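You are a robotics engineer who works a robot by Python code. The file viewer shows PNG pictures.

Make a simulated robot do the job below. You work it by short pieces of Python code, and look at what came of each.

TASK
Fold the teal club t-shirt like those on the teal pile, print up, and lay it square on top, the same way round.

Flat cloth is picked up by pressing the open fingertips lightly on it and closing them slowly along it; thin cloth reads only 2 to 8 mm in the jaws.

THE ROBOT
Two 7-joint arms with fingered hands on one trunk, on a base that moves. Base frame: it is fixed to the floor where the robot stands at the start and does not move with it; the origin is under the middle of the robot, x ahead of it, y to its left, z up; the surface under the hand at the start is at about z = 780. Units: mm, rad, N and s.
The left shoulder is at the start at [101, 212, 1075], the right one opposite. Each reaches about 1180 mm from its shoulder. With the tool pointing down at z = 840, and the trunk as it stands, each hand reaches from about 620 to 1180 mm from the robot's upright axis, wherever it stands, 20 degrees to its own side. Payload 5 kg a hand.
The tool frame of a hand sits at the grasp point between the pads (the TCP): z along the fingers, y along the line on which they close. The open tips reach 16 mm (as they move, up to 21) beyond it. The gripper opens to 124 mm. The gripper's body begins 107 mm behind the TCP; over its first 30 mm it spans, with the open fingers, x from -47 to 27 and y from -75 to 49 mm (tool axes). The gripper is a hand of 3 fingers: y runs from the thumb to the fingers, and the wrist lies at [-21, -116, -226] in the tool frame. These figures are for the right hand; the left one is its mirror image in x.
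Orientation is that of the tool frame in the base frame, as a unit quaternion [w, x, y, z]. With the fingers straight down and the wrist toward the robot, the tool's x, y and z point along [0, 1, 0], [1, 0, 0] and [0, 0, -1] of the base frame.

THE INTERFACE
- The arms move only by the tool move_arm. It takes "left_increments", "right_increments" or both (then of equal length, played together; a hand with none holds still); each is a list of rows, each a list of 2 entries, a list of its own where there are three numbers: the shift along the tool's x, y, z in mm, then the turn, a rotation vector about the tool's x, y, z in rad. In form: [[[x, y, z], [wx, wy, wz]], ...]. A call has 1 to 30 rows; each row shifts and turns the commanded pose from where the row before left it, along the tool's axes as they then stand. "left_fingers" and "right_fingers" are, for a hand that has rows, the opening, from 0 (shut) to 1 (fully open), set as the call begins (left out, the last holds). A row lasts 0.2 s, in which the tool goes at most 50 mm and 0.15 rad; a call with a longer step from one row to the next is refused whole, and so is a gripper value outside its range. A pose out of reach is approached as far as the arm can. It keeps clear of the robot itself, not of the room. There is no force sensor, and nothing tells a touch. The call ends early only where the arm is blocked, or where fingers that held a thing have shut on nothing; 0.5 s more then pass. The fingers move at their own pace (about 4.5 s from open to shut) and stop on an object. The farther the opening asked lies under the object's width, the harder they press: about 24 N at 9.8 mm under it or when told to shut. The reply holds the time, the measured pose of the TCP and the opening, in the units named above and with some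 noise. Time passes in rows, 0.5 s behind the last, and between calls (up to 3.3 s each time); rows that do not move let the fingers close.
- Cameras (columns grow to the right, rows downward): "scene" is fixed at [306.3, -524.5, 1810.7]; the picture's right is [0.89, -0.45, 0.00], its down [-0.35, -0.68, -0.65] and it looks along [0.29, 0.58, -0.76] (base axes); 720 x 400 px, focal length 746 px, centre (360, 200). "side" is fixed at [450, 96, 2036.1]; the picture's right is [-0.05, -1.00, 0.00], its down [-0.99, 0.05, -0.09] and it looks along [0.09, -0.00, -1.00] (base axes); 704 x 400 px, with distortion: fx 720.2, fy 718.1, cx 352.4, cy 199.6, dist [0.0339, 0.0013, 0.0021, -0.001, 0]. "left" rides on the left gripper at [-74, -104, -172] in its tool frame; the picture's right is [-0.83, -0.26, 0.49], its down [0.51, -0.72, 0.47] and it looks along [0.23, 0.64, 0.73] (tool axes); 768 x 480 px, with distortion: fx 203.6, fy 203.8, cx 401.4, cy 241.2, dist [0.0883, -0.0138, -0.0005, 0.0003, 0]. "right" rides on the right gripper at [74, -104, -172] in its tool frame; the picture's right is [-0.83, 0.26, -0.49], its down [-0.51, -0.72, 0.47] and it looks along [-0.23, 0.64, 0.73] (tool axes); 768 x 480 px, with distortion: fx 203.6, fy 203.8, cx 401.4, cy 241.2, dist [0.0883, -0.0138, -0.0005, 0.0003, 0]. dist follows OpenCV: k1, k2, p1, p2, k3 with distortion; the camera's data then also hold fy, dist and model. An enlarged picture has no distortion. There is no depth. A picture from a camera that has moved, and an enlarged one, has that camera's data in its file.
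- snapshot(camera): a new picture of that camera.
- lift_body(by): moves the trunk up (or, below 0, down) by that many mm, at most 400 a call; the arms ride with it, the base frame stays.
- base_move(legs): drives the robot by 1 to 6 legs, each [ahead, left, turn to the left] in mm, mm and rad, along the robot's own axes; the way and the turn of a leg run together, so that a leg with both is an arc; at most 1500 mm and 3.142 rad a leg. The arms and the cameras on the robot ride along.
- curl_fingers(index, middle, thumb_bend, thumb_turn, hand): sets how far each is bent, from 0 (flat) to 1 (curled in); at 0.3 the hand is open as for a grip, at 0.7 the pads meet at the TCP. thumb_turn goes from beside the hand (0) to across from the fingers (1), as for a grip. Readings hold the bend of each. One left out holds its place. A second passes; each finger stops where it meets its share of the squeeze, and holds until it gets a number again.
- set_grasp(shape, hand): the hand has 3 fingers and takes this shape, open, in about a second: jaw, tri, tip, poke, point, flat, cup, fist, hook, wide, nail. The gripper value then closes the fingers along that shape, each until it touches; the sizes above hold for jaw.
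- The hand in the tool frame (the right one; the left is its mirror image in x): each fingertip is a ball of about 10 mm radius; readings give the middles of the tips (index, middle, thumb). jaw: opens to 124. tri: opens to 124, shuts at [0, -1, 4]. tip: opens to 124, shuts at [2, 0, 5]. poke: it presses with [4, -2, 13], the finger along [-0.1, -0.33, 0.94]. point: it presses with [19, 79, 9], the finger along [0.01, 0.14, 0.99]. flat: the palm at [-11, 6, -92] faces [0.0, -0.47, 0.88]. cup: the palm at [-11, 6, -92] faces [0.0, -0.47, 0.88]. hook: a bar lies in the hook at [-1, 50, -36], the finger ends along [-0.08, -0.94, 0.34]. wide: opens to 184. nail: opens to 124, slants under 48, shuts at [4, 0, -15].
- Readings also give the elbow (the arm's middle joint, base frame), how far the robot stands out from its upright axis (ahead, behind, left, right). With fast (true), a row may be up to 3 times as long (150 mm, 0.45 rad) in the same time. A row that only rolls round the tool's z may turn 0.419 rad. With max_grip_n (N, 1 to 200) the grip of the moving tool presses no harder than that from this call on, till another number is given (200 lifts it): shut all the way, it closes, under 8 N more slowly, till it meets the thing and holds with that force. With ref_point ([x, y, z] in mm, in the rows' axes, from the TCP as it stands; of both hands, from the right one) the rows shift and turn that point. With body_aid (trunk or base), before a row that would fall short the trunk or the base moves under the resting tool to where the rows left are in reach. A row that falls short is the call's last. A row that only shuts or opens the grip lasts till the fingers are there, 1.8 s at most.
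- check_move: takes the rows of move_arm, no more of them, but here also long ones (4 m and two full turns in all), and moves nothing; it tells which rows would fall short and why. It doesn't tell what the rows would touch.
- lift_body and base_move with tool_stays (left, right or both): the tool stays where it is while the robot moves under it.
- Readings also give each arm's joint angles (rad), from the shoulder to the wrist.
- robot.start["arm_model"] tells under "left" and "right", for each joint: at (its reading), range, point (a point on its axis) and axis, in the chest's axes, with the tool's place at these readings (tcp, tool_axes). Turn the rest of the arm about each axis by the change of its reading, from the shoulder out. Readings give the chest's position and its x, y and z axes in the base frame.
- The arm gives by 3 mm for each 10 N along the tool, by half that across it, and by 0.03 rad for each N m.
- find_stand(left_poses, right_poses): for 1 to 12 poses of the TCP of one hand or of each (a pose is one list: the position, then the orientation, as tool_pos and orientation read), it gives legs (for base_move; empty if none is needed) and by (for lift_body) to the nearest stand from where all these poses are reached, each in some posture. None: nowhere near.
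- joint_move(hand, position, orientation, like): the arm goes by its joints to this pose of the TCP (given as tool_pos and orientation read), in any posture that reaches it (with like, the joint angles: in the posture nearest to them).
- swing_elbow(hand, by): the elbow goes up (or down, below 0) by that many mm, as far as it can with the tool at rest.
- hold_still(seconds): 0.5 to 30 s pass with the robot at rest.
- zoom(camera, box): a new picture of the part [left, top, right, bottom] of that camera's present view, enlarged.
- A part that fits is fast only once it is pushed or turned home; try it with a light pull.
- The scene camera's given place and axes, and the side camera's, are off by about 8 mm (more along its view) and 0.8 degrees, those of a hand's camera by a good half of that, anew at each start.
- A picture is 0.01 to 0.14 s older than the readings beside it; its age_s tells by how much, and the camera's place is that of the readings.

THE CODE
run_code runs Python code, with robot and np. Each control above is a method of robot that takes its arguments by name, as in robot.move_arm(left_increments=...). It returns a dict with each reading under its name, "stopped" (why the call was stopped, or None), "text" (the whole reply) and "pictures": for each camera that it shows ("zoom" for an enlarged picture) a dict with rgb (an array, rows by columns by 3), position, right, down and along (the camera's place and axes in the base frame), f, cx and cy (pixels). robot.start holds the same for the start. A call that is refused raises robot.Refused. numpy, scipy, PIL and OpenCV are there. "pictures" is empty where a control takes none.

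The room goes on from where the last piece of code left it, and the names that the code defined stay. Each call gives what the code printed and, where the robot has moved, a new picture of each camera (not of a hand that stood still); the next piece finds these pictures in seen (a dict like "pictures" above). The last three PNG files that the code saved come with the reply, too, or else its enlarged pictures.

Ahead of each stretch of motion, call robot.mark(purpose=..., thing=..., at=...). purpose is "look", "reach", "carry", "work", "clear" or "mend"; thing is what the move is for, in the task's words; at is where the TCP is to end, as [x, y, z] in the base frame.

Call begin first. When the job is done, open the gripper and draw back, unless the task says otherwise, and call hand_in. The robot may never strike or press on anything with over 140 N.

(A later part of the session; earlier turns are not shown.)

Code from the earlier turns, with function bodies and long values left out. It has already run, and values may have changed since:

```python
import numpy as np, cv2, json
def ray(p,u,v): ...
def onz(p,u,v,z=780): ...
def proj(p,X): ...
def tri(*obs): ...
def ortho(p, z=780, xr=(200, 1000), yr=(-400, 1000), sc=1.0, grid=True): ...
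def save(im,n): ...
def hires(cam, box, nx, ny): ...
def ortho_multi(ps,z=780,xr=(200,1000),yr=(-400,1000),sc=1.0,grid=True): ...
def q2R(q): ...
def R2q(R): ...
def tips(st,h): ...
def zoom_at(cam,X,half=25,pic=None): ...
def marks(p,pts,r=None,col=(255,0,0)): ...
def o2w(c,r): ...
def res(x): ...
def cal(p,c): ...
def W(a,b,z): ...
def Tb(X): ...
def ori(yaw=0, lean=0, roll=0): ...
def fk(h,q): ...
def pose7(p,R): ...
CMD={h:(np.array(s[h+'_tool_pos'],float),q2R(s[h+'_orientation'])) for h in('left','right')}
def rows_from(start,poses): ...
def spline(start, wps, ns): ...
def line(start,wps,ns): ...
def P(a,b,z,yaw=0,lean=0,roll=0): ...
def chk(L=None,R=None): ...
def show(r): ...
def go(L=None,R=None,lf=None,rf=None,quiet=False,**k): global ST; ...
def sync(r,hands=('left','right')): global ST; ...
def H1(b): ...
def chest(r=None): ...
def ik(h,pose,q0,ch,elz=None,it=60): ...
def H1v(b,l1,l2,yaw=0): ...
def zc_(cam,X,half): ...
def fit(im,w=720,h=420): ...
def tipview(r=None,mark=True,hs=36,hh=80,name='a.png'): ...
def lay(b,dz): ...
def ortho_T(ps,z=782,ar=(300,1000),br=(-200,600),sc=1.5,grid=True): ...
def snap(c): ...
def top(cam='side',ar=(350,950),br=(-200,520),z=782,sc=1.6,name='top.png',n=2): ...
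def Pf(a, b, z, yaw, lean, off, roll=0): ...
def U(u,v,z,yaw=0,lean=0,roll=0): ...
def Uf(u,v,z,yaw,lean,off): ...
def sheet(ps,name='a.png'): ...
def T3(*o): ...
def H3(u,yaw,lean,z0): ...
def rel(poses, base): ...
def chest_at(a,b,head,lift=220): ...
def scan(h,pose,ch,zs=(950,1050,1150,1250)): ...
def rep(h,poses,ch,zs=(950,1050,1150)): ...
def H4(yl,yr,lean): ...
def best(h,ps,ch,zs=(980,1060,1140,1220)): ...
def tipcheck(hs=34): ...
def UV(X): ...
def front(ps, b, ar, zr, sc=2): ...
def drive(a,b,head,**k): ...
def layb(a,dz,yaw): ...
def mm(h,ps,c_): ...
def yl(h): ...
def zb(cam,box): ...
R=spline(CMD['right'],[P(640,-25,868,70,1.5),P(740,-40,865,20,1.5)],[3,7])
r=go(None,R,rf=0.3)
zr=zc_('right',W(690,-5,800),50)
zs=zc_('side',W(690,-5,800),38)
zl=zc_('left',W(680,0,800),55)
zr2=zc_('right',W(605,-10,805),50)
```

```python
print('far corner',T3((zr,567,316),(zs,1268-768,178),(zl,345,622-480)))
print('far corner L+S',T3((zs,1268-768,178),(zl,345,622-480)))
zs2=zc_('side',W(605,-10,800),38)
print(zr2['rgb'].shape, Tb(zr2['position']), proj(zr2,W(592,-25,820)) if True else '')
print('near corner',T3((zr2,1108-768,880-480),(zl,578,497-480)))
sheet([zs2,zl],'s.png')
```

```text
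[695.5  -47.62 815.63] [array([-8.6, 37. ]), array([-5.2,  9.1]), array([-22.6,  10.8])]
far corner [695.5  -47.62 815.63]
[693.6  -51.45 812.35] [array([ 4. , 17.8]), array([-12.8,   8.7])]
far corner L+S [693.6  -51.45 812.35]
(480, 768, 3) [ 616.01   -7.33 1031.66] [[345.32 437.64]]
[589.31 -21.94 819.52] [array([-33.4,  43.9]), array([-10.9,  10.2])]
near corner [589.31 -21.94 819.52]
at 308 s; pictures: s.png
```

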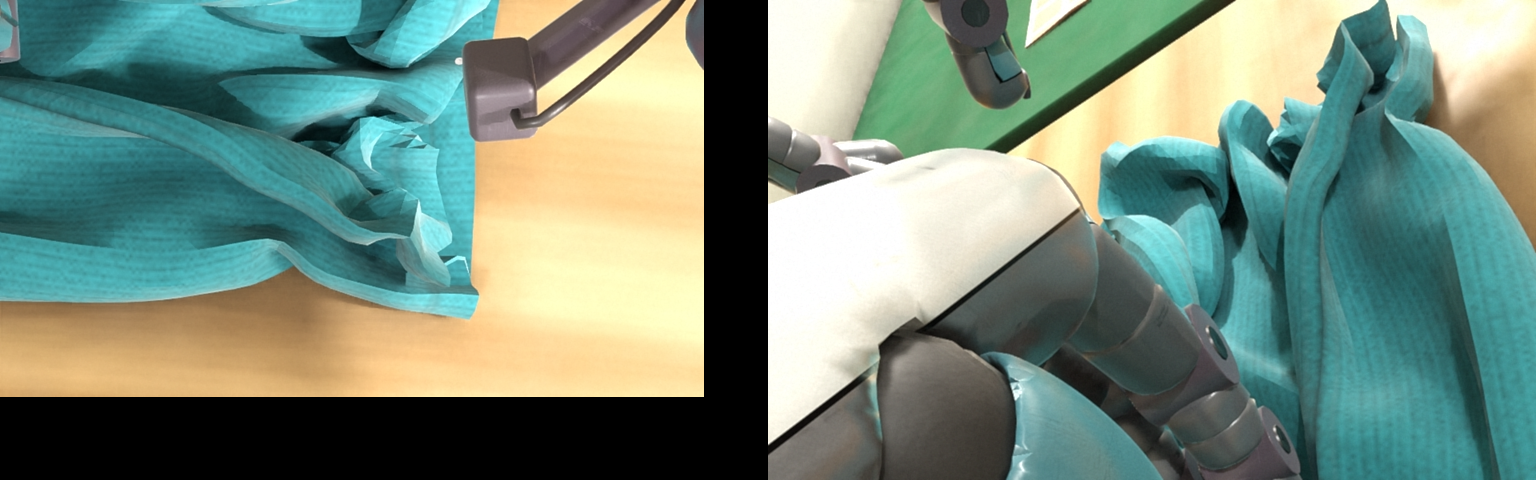

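```python
robot.mark(purpose="mend",thing="teal club t-shirt",at=[float(x) for x in W(699,-35,813)])
R=spline(CMD['right'],[P(706,-37,850,25,1.5),P(699,-35,832,25,1.5),P(699,-35,813,25,1.5)],[3,2,2])
c=chk(None,R)
if 'every row is in reach' in c['text']:
    r=go(None,R,rf=0.2)
    seen=r['pictures']
    sheet([zc_('left',W(690,-20,805),55),zc_('right',W(697,-35,805),45)],'s.png')
```

```text
every row is in reach
right fingertips at the last pose, as now bent (base frame): [[710.0, -119.0, 810.0], [717.0, -142.0, 810.0], [658.0, -143.0, 809.0]]
left tcp [643.4 159.9 794.5] err [-1.6 -0.1  2.5] [0.   0.   0.01] w 30.0 elb [ 311.  520. 1190.] 
   tips [[-7.7, 23.4, 5.6], [15.1, 23.5, 5.3], [0.0, -24.7, 3.0]] bend [0.61, 0.61, 0.6, 1.0] q [1.731, 0.449, -1.838, 1.346, 2.086, -0.735, -1.086]
right tcp [697.5 -35.5 813.1] err [-1.5 -0.5  0.1] [-0.  0.  0.] w 25.7 elb [ 374. -474. 1148.] 
   tips [[7.6, 22.2, 5.0], [-15.6, 22.3, 5.0], [0.4, -22.7, 3.1]] bend [0.62, 0.62, 0.62, 1.0] q [1.407, 0.984, -1.433, 1.822, 0.661, -0.859, 0.929]
t 309.6 stopped None base [-67.2, 33.6, 0.1] chest [-28.9, 38.0, 1303.4] [0.9246, 0.0945, -0.369] out [830.0, 260.0, 480.0, 680.0]
at 310 s; pictures: scene, right, side, s.png
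```

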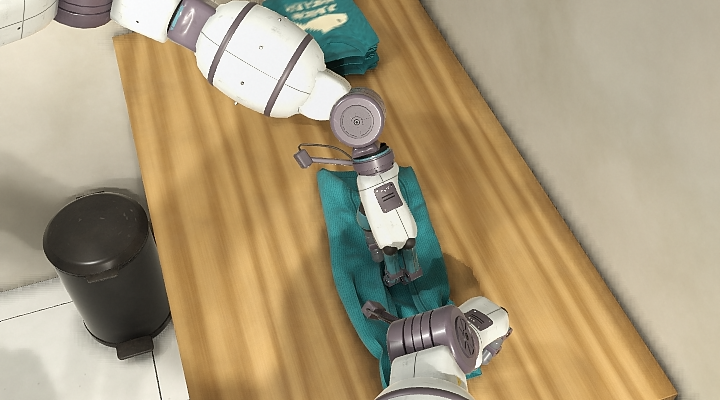

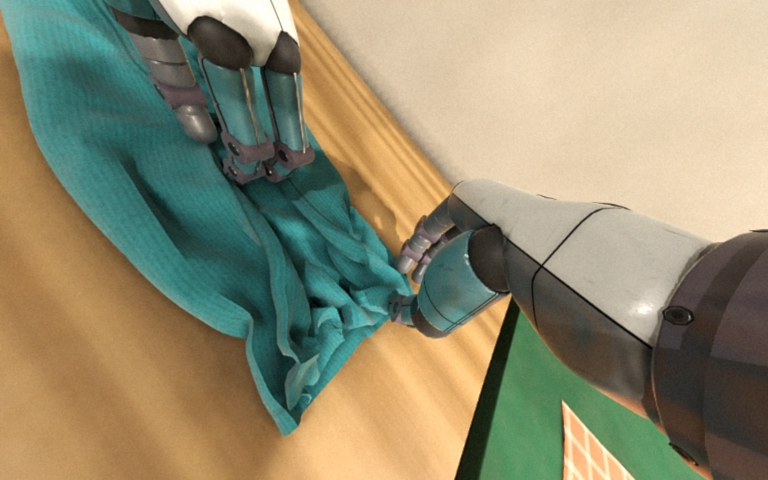

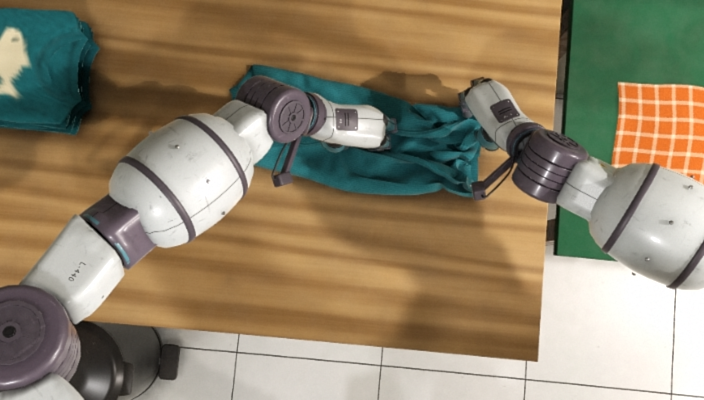

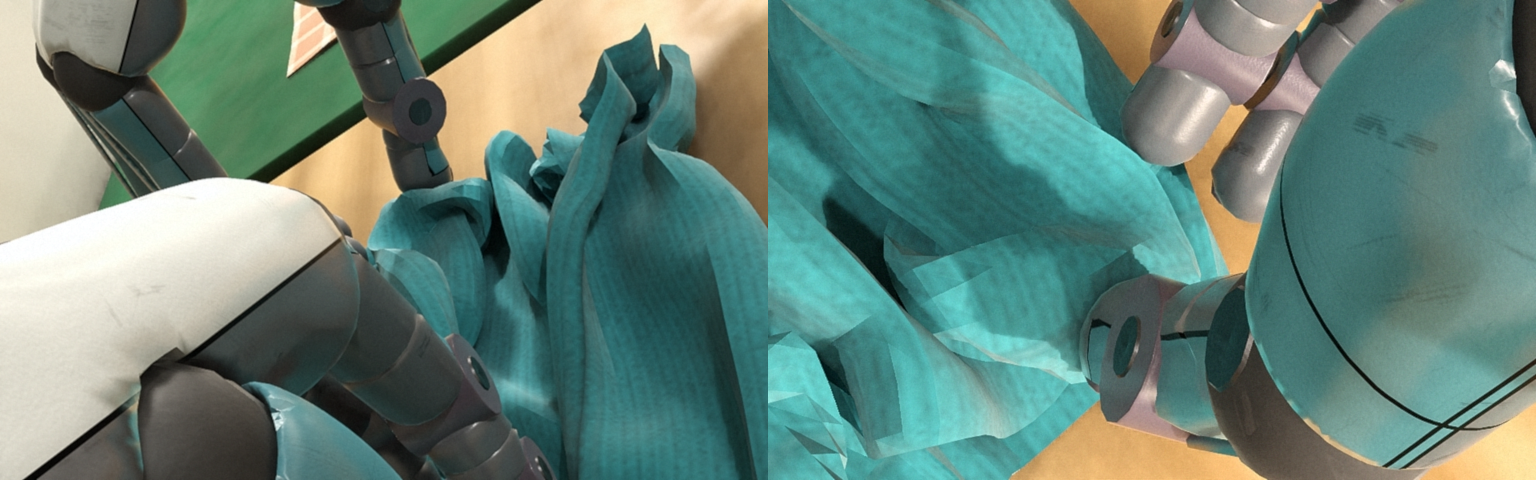

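```python
robot.mark(purpose="mend",thing="teal club t-shirt",at=[float(x) for x in W(765,-15,880)])
R=spline(CMD['right'],[P(699,-35,813,25,1.5)],[7])
r=go(None,R,rf=0.0,quiet=True)
R=spline(CMD['right'],[P(706,-34,845,25,1.5),P(765,-15,880,25,1.5)],[2,4])
r=go(None,R)
seen=r['pictures']
sheet([zc_('left',W(700,-10,820),85),zc_('right',W(720,-20,830),85),zc_('side',W(680,0,800),80),zc_('scene',W(700,0,820),90)],'s.png')
```

```text
left tcp [643.5 159.9 794.5] err [-1.5 -0.1  2.5] [0.   0.   0.01] w 30.0 elb [ 311.  520. 1190.] 
   tips [[-7.7, 23.4, 5.6], [15.1, 23.5, 5.3], [0.0, -24.7, 3.0]] bend [0.61, 0.61, 0.6, 1.0] q [1.735, 0.449, -1.84, 1.349, 2.084, -0.735, -1.082]
right tcp [764.2 -15.9 881. ] err [-0.8 -0.9  1. ] [0. 0. 0.] w 0.0 elb [ 408. -443. 1171.] 
   tips [[8.8, 6.2, 5.2], [-14.9, 5.0, 4.1], [-2.1, -8.1, 2.9]] bend [0.7, 0.71, 0.7, 1.0] q [1.536, 0.916, -1.407, 1.703, 0.843, -0.908, 0.782]
t 314.6 stopped None base [-67.1, 33.6, 0.1] chest [-28.2, 38.2, 1302.3] [0.9237, 0.0943, -0.3713] out [860.0, 260.0, 480.0, 660.0]
at 315 s; pictures: scene, right, side, s.png
```

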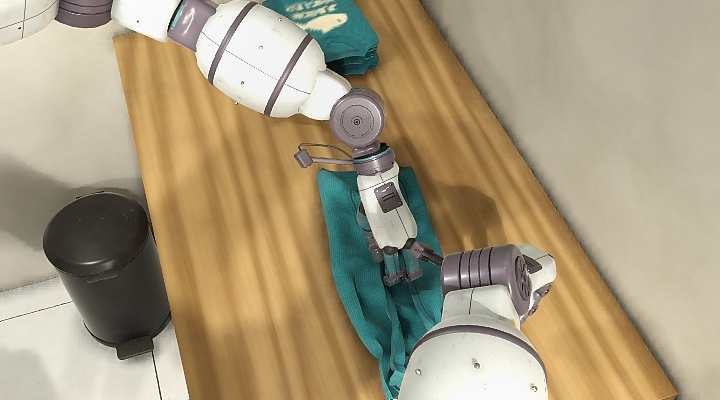

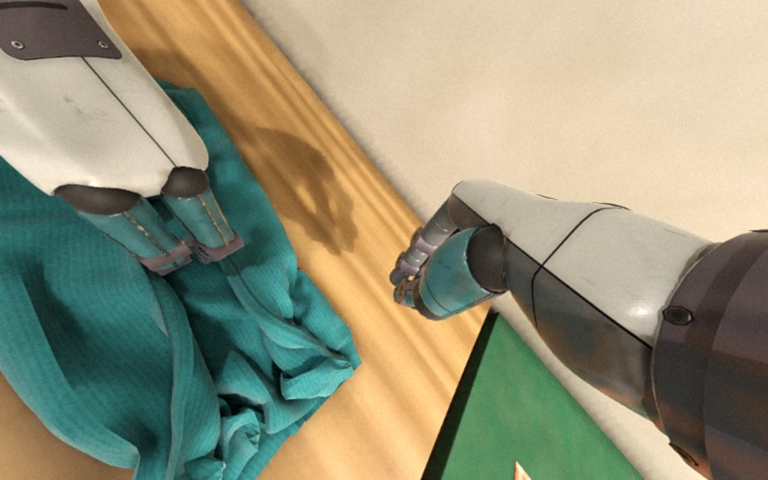

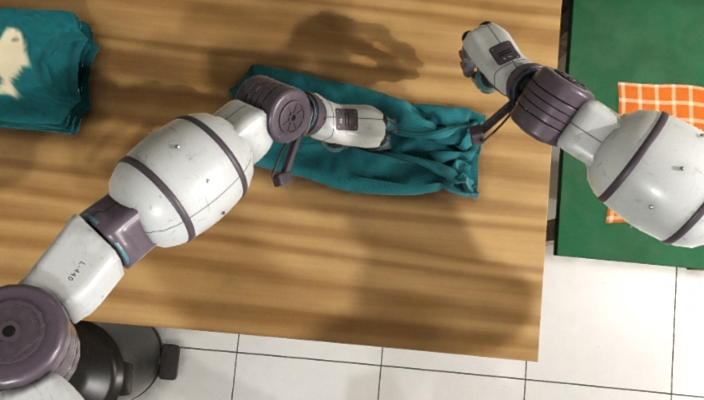

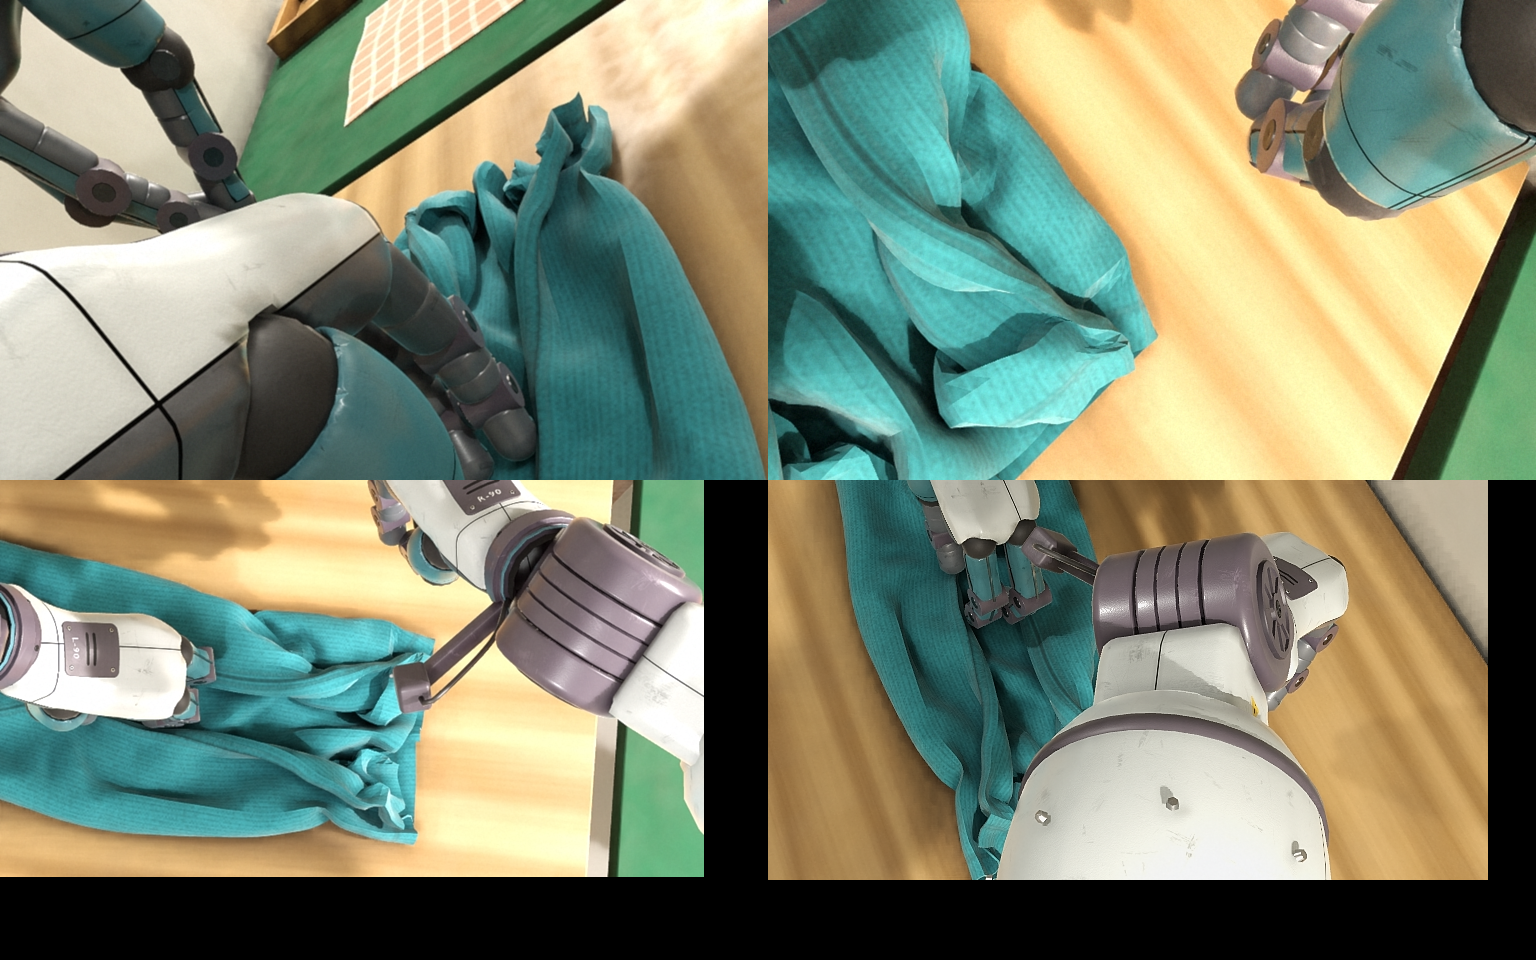

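```python
Lw=[P(640,158,840,-82,2,5),P(605,60,862,-85,4,18),P(610,-6,845,-85,4,20),P(612,-6,801,-85,4,20)]
Rw=[P(745,-15,880,45,3,5),P(705,-12,868,80,6,18),P(680,-8,850,88,7,20),P(678,-8,811,88,7,20)]
L=spline(CMD['left'],Lw,[3,5,4,4]); R=spline(CMD['right'],Rw,[3,5,4,4])
L2=line(L[-1],[P(545,-6,797,-85,3,15)],[6]); R2=line(R[-1],[P(745,-8,806,88,5,15)],[6])
c=chk(L+L2,R+R2)
print(Tb(P(0,0,0,-85,4,20)[1][:,2]),Tb(P(0,0,0,88,7,20)[1][:,2]))
```

```text
every row is in reach
left fingertips at the last pose, as now bent (base frame): [[529.0, -107.0, 793.0], [551.0, -107.0, 799.0], [539.0, -58.0, 795.0]]
right fingertips at the last pose, as now bent (base frame): [[726.0, -107.0, 805.0], [749.0, -112.0, 800.0], [735.0, -122.0, 803.0]]
[ 0.35 -0.04 -0.94] [-0.34  0.13 -0.93]
at 315 s; pictures: scene, side
```

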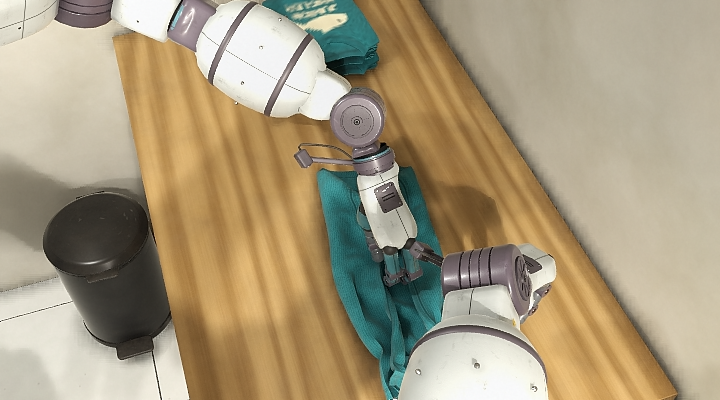

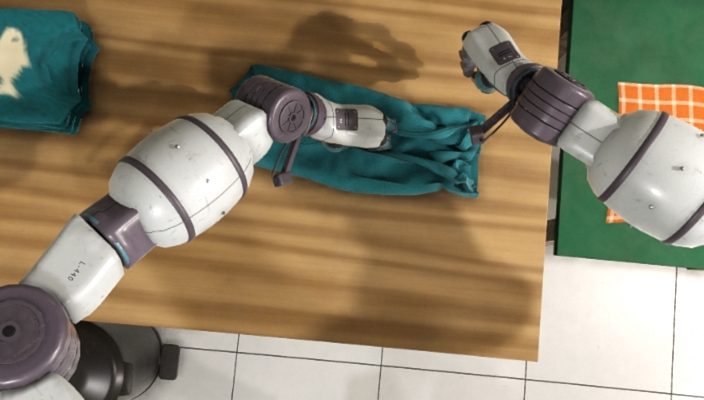

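```python
robot.mark(purpose="mend",thing="teal club t-shirt",at=[float(x) for x in W(545,-6,797)])
r=go(L,R,lf=0.28,rf=0.28)
if r['stopped'] is None:
    r=go(L2,R2)
seen=r['pictures']
top(ar=(440,860),br=(-100,420),sc=2,name='t.png')
sheet([zc_('left',W(560,0,795),80),zc_('right',W(700,-10,795),85),zc_('side',W(640,0,800),80),zc_('scene',W(640,0,800),90)],'s.png')
```

```text
left tcp [609.6  -5.7 802.8] err [-2.4  0.3  1.8] [-0.  0.  0.] w 35.3 elb [ 362.  452. 1245.] 
   tips [[-8.5, 27.1, 5.6], [14.9, 27.4, 5.4], [0.5, -27.2, 3.0]] bend [0.59, 0.58, 0.58, 1.0] q [1.88, 0.271, -2.103, 1.627, 1.312, -0.244, -0.332]
right tcp [677.2  -8.8 811.6] err [-0.8 -0.8  0.6] [-0.01  0.   -0.  ] w 33.8 elb [ 413. -401. 1116.] 
   tips [[8.9, 26.9, 4.9], [-14.5, 27.2, 5.7], [-0.2, -29.6, 4.3]] bend [0.59, 0.59, 0.59, 1.0] q [1.395, 0.798, -1.292, 1.258, 2.107, -1.127, -1.007]
t 318.3 stopped None base [-67.1, 33.6, 0.1] chest [-28.8, 37.9, 1303.4] [0.9246, 0.0945, -0.3689] out [820.0, 260.0, 400.0, 620.0]
left tcp [543.5  -4.8 799.2] err [-1.5  1.2  2.2] [-0.    0.01  0.01] w 33.1 elb [ 346.  477. 1229.] 
   tips [[-8.5, 27.1, 5.6], [14.9, 27.4, 5.4], [0.5, -28.2, 4.0]] bend [0.59, 0.58, 0.6, 1.0] q [1.841, 0.333, -2.056, 1.765, 1.182, -0.353, -0.187]
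right tcp [744.3  -8.6 807. ] err [-0.7 -0.6  1. ] [-0.  0.  0.] w 34.8 elb [ 440. -355. 1120.] 
   tips [[8.9, 26.9, 4.9], [-14.5, 27.2, 5.7], [-0.9, -27.8, 2.8]] bend [0.59, 0.59, 0.59, 1.0] q [1.456, 0.696, -1.3, 1.054, 2.066, -1.166, -1.107]
t 320.1 stopped None base [-67.1, 33.7, 0.1] chest [-28.8, 38.3, 1303.3] [0.9246, 0.0944, -0.3691] out [870.0, 260.0, 430.0, 580.0]
at 321 s; pictures: scene, right, left, side, t.png, s.png
```

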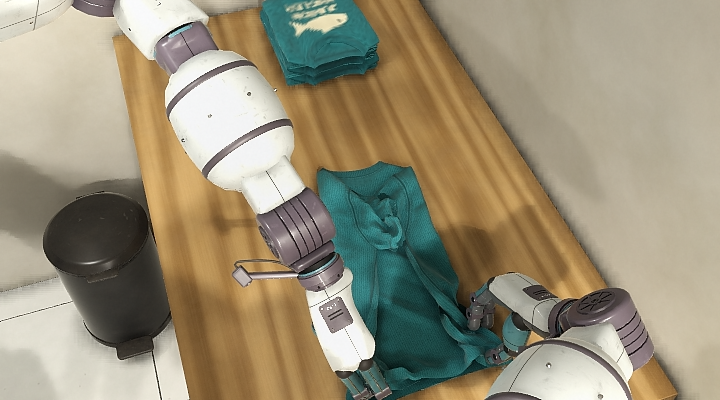

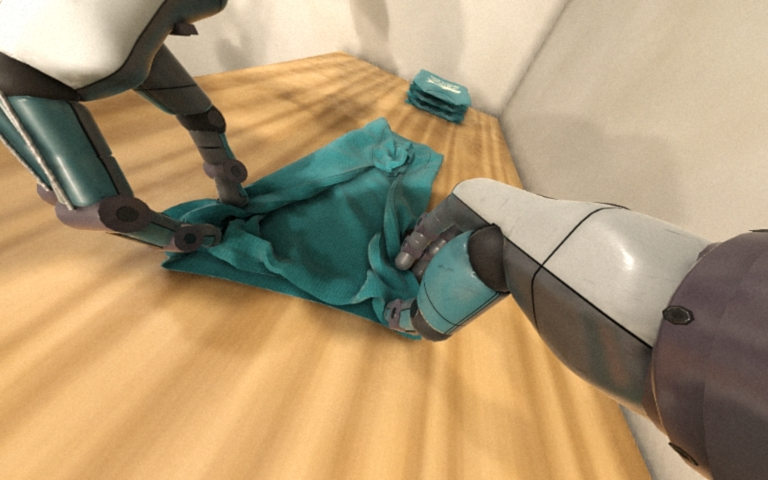

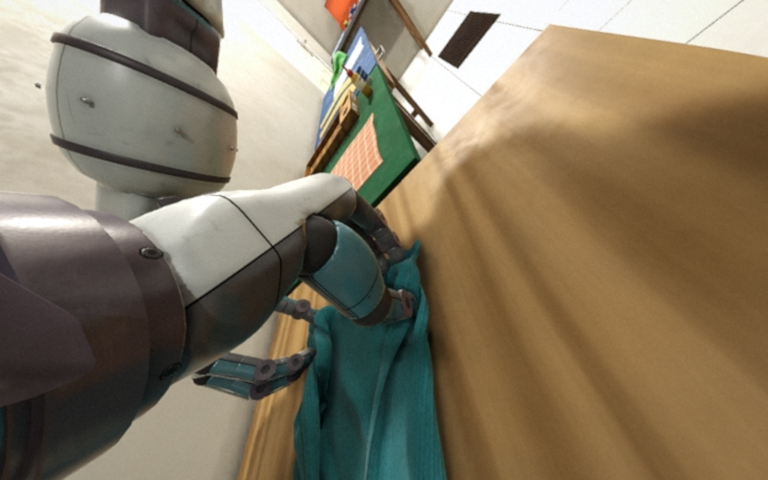

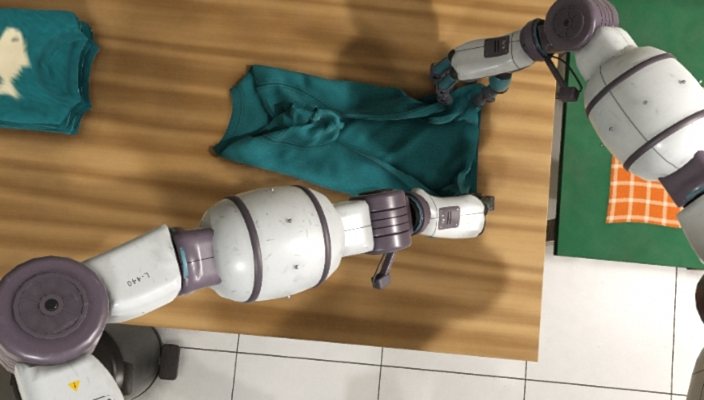

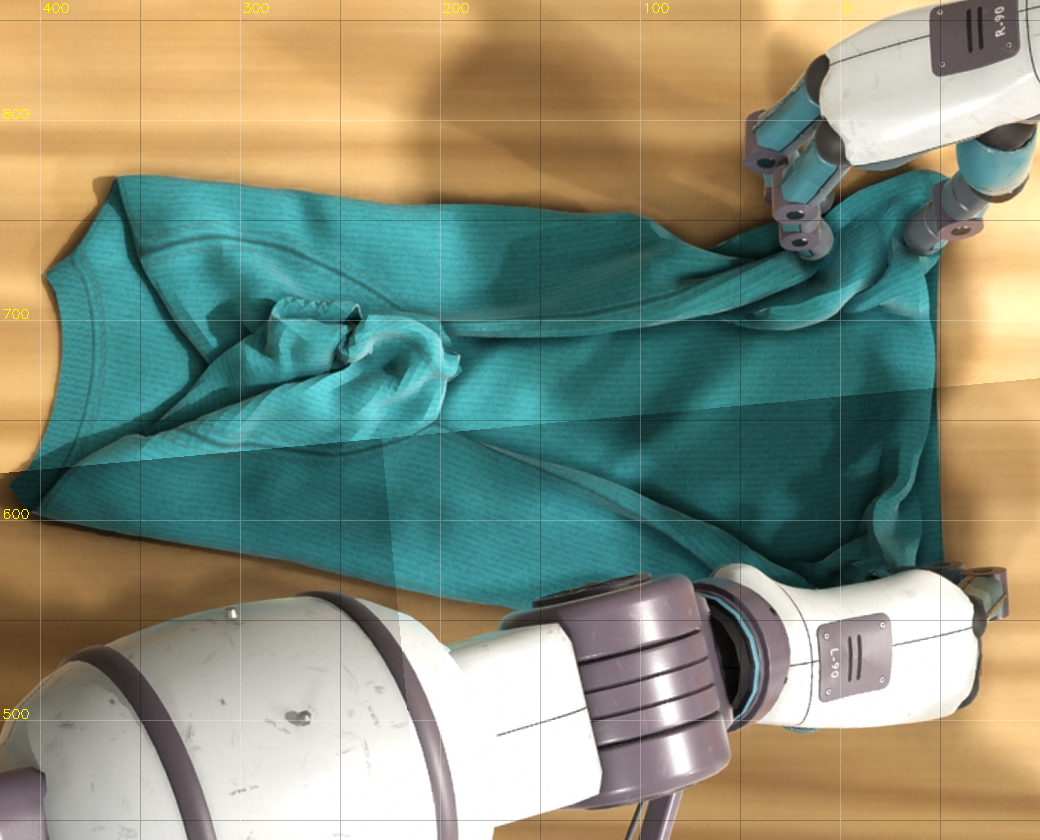

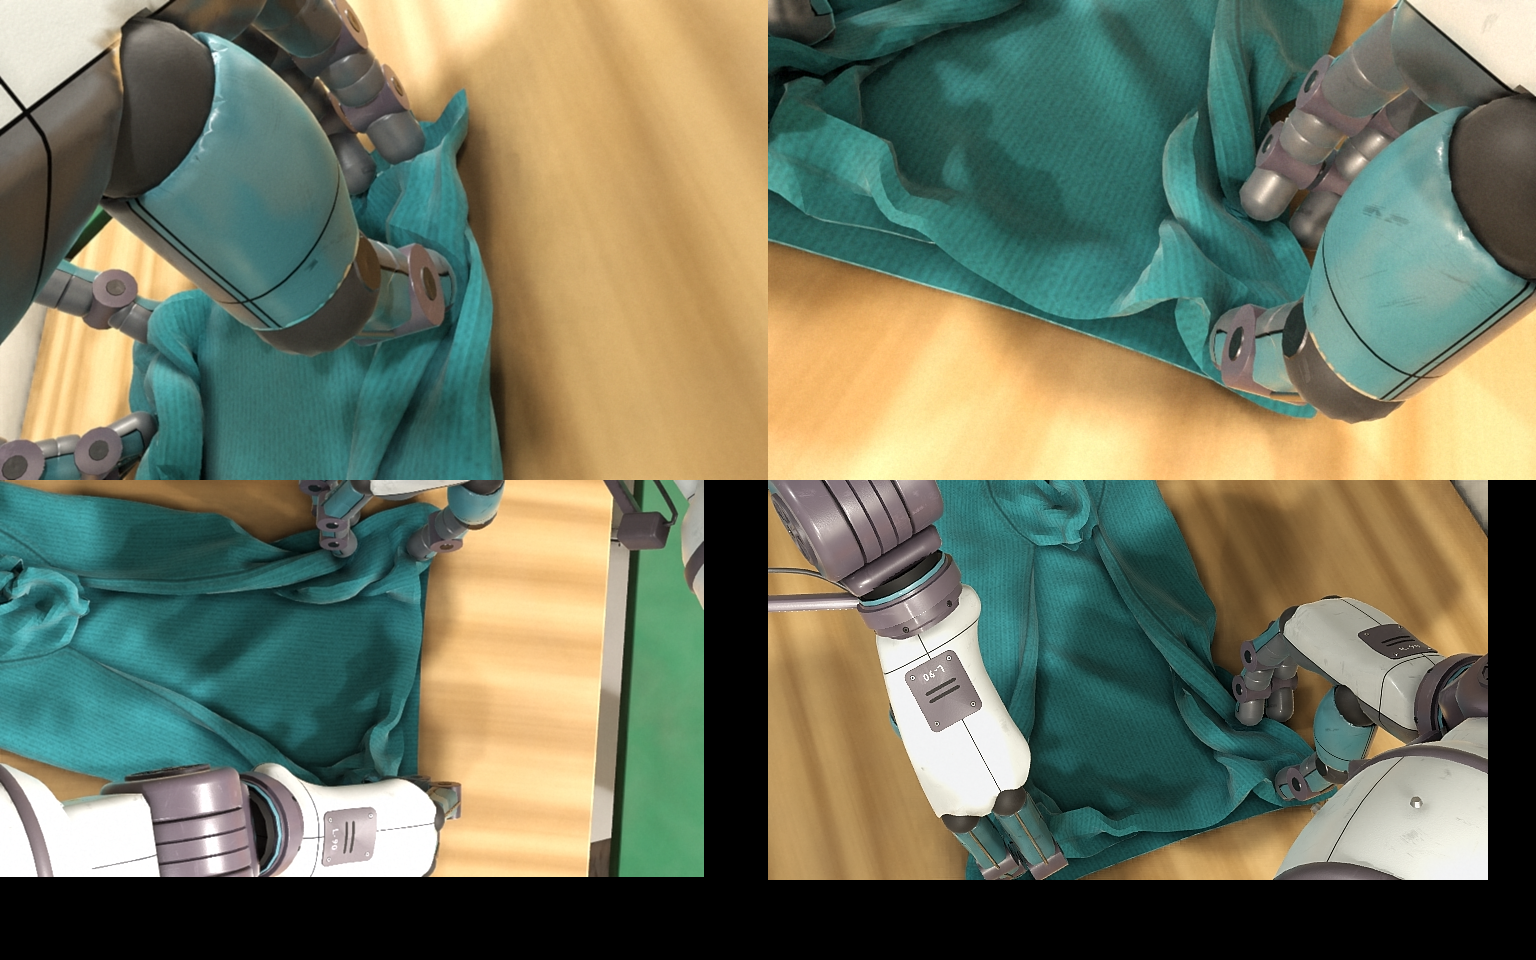

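```python
robot.mark(purpose="mend",thing="teal club t-shirt",at=[float(x) for x in W(490,0,795)])
L=line(CMD['left'],[P(488,0,795,-85,3,10)],[6]); R=line(CMD['right'],[P(800,-4,804,88,5,10)],[6])
r=go(L,R)
seen=r['pictures']
top(ar=(420,880),br=(-100,420),sc=2,name='t.png')
sheet([zc_('left',W(500,0,795),80),zc_('right',W(760,-10,795),85),zc_('right',W(520,-10,795),85),zc_('scene',W(640,0,800),110)],'s.png')
```

```text
left tcp [485.4   0.6 797. ] err [-2.6  0.6  2. ] [0.   0.01 0.  ] w 33.4 elb [ 334.  497. 1225.] 
   tips [[-8.5, 27.1, 5.6], [14.9, 27.4, 5.4], [0.5, -28.2, 4.0]] bend [0.59, 0.58, 0.6, 1.0] q [1.834, 0.38, -2.063, 1.871, 1.166, -0.387, -0.12]
right tcp [799.   -5.1 805.9] err [-1.  -1.1  1.9] [0. 0. 0.] w 34.1 elb [ 458. -312. 1120.] 
   tips [[8.9, 26.9, 4.9], [-14.5, 27.2, 5.7], [-0.1, -28.1, 3.9]] bend [0.59, 0.59, 0.59, 1.0] q [1.491, 0.604, -1.271, 0.869, 2.03, -1.187, -1.22]
t 323.0 stopped None base [-67.2, 33.7, 0.1] chest [-28.7, 38.5, 1302.6] [0.9239, 0.0943, -0.3709] out [900.0, 260.0, 450.0, 550.0]
at 323 s; pictures: scene, right, left, side, t.png, s.png
```

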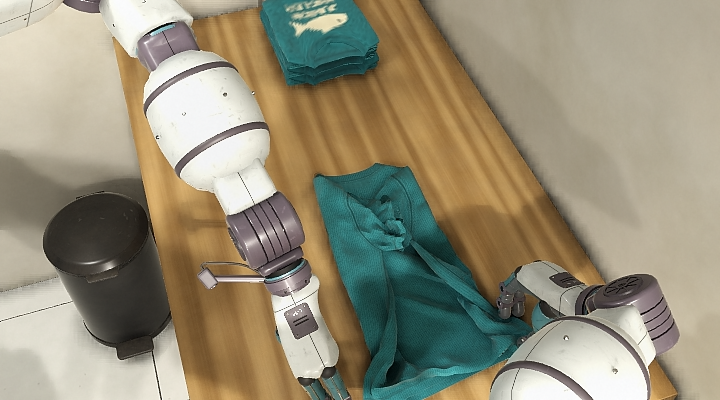

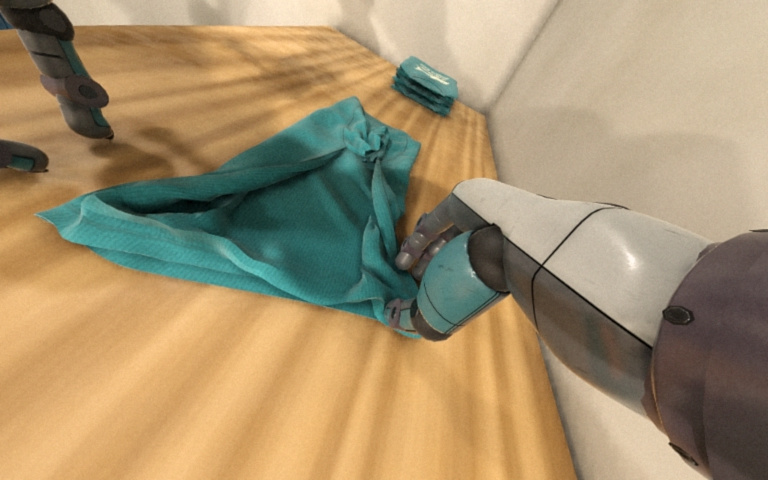

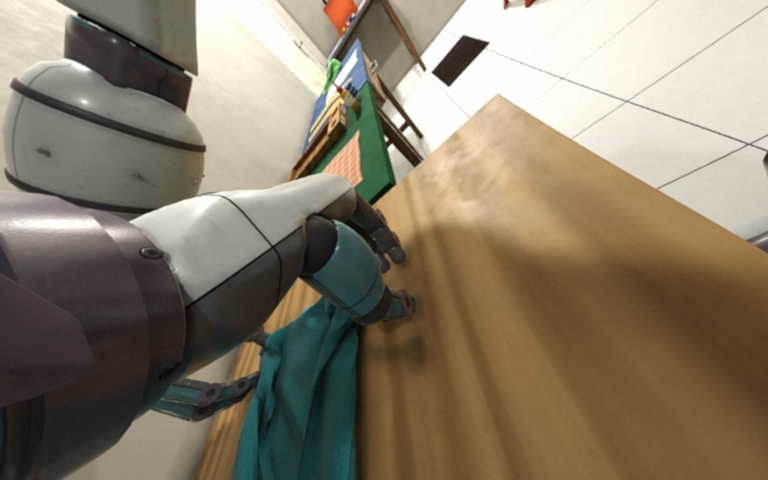

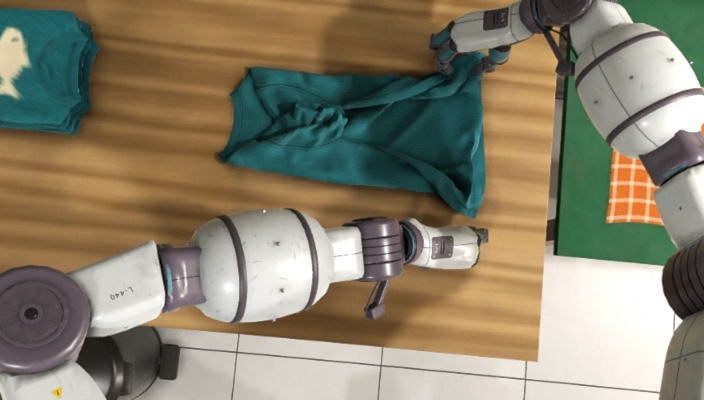

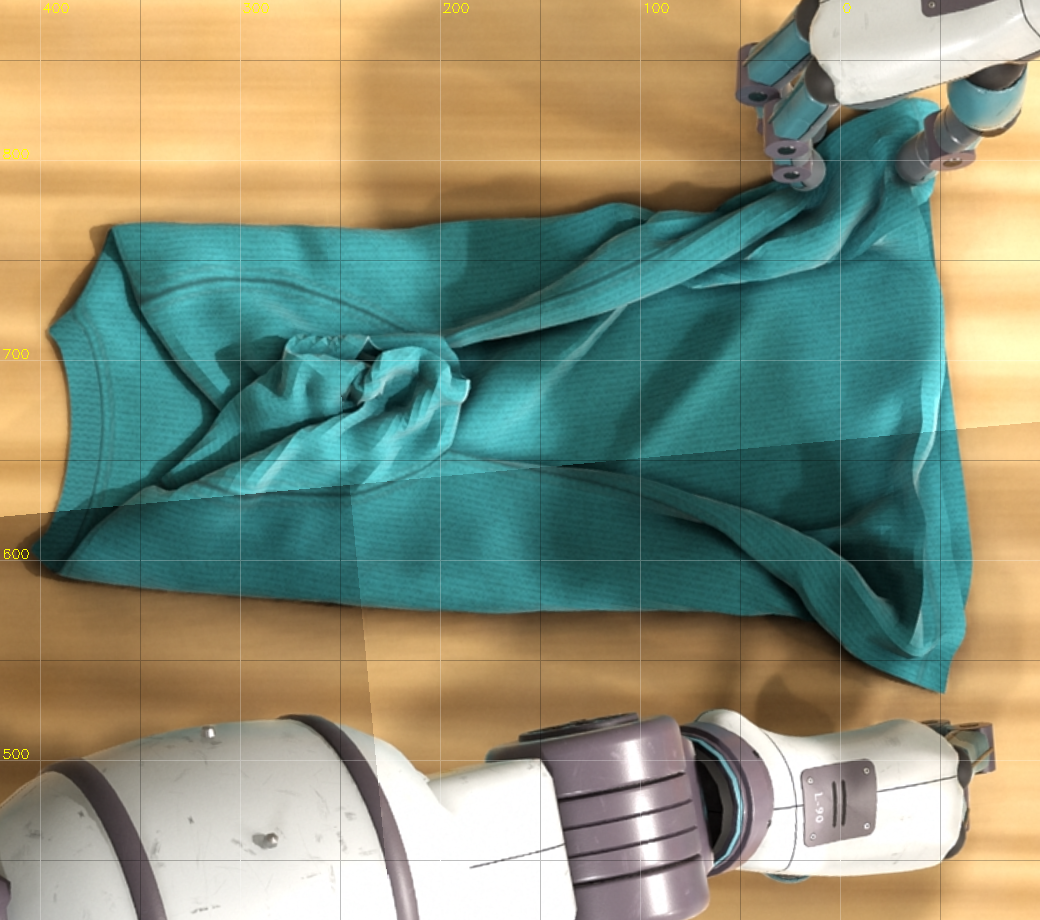

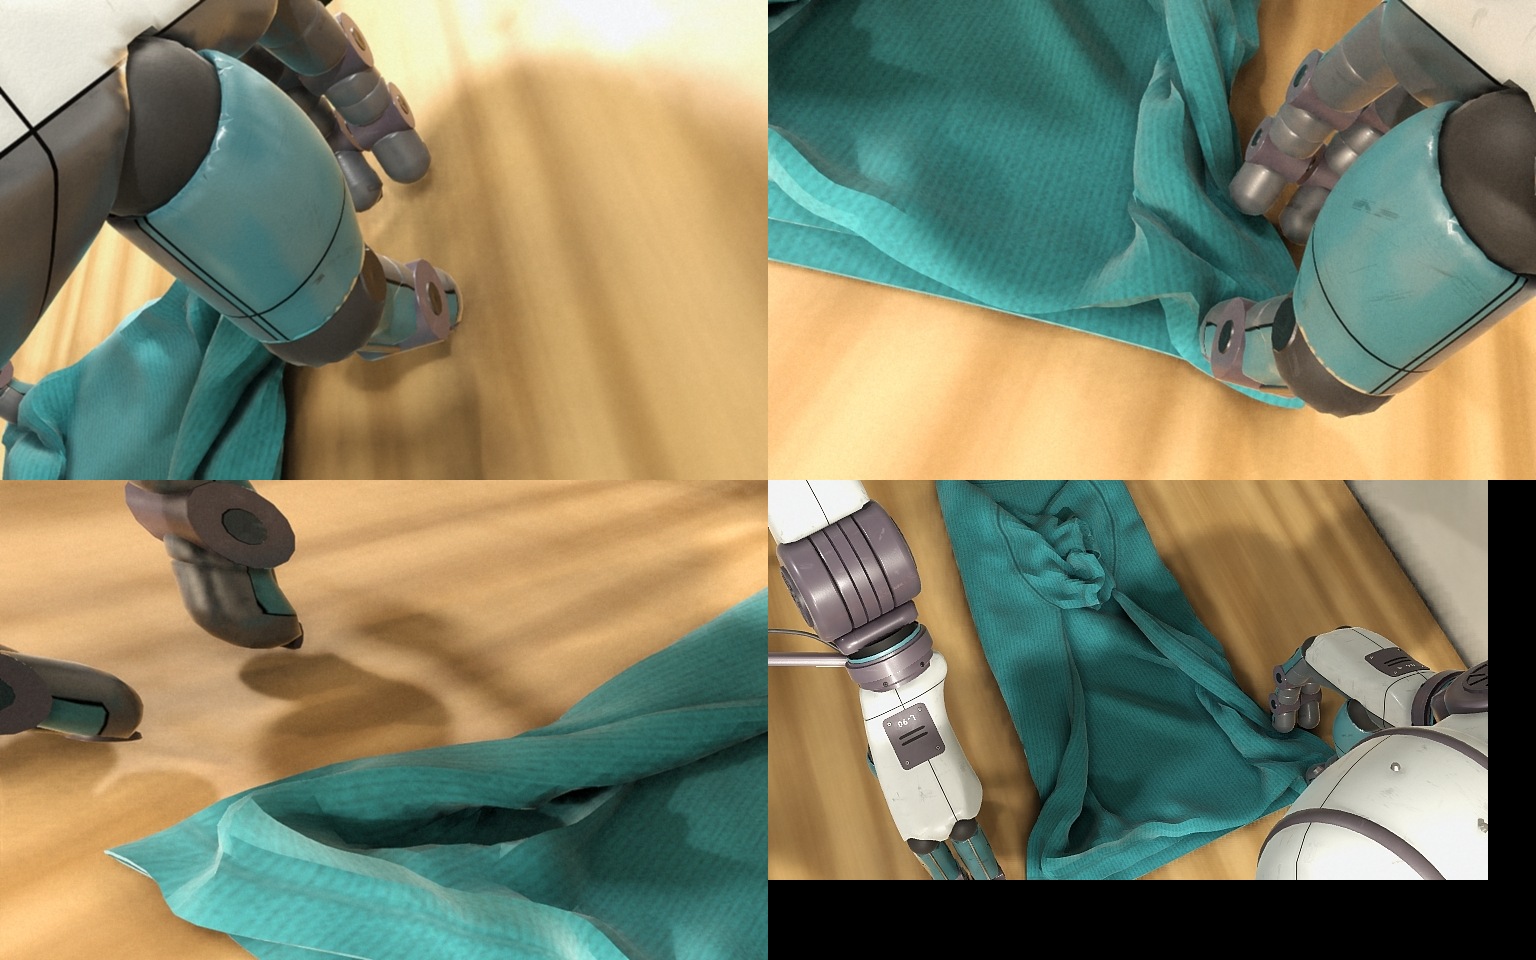

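```python
robot.mark(purpose="mend",thing="teal club t-shirt",at=[float(x) for x in W(545,-25,840)])
L=spline(CMD['left'],[P(490,0,825,-80,3,8),P(540,-25,845,-20,1.5,0)],[2,9])
R=spline(CMD['right'],[P(802,-5,835,85,5,8),P(825,-25,852,25,1.5,0)],[2,9])
c=chk(L,R)
if 'every row is in reach' in c['text']:
    r=go(L,R,lf=0.22,rf=0.22)
    seen=r['pictures']
    sheet([zc_('left',W(550,-30,790),60),zc_('right',W(810,-30,790),60),zc_('scene',W(800,-20,790),70),zc_('scene',W(570,-10,790),70)],'s.png')
    top(ar=(420,900),br=(-100,420),sc=2,name='t.png')
```

```text
every row is in reach
left fingertips at the last pose, as now bent (base frame): [[549.0, -121.0, 843.0], [560.0, -101.0, 843.0], [504.0, -88.0, 842.0]]
right fingertips at the last pose, as now bent (base frame): [[835.0, -127.0, 849.0], [842.0, -150.0, 849.0], [785.0, -151.0, 848.0]]
left tcp [495.   -2.  838.2] err [-45.   23.   -6.8] [-0.07  0.06  0.74] w 25.2 elb [ 306.  520. 1175.] 
   tips [[-8.0, 23.5, 5.2], [16.0, 22.5, 4.6], [-0.1, -23.4, 4.3]] bend [0.61, 0.61, 0.62, 1.0] q [1.698, 0.45, -1.829, 1.963, 0.838, -0.686, 0.428]
right tcp [804.9  -8.9 846. ] err [-20.1  16.1  -6. ] [ 0.01  0.13 -0.73] w 26.9 elb [ 437. -387. 1151.] 
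   tips [[9.2, 22.7, 5.4], [-14.9, 23.6, 4.5], [-0.6, -23.6, 3.1]] bend [0.61, 0.61, 0.61, 1.0] q [1.522, 0.778, -1.351, 1.218, 1.841, -0.848, -0.7]
t 324.3 stopped stopped in row 5 (right hand): the held thing left the tool; the commanded pose is now the measured one base [-67.2, 33.6, 0.1] chest [-29.4, 38.0, 1302.8] [0.9243, 0.0945, -0.3698] out [910.0, 260.0, 470.0, 600.0]
time: 324.3
left_tool_pos: [489.7, -72.6, 838.2]
left_orientation: [0.021, 0.985, 0.166, 0.051]
left_width: 25.2
left_shape: jaw
left_bend: [0.61, 0.61, 0.62, 1.0]
left_fingertips: [[-8.0, 23.5, 5.2], [16.0, 22.5, 4.6], [-0.1, -23.4, 4.3]]
left_joint angles: [1.698, 0.45, -1.829, 1.963, 0.838, -0.686, 0.428]
left_elbow: [377.1, 471.1, 1175.1]
right_tool_pos: [795.4, -123.6, 846.0]
right_orientation: [-0.043, 0.27, 0.961, 0.041]
right_width: 26.9
right_shape: jaw
right_bend: [0.61, 0.61, 0.61, 1.0]
right_fingertips: [[9.2, 22.7, 5.4], [-14.9, 23.6, 4.5], [-0.6, -23.6, 3.1]]
right_joint angles: [1.522, 0.778, -1.351, 1.218, 1.841, -0.848, -0.7]
right_elbow: [376.9, -445.7, 1150.9]
left joints allow a turn about the tool's z of: [0.349, -1.745]
right joints allow a turn about the tool's z of: [3.665, -1.222]
trunk travel left (down, up): [-484.0, 79.0]
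robot x, y, heading: [-67.2, 33.6, 0.1]
stands out: [910.0, 260.0, 470.0, 600.0]
chest position: [-29.4, 38.0, 1302.8]
chest axes: [[0.9243, 0.0945, -0.3698], [-0.1017, 0.9948, 0.0], [0.3679, 0.0376, 0.9291]]
stopped in row 5 (right hand): the held thing left the tool; the commanded pose is now the measured one
at 324 s; pictures: scene, right, left, side, s.png, t.png
```

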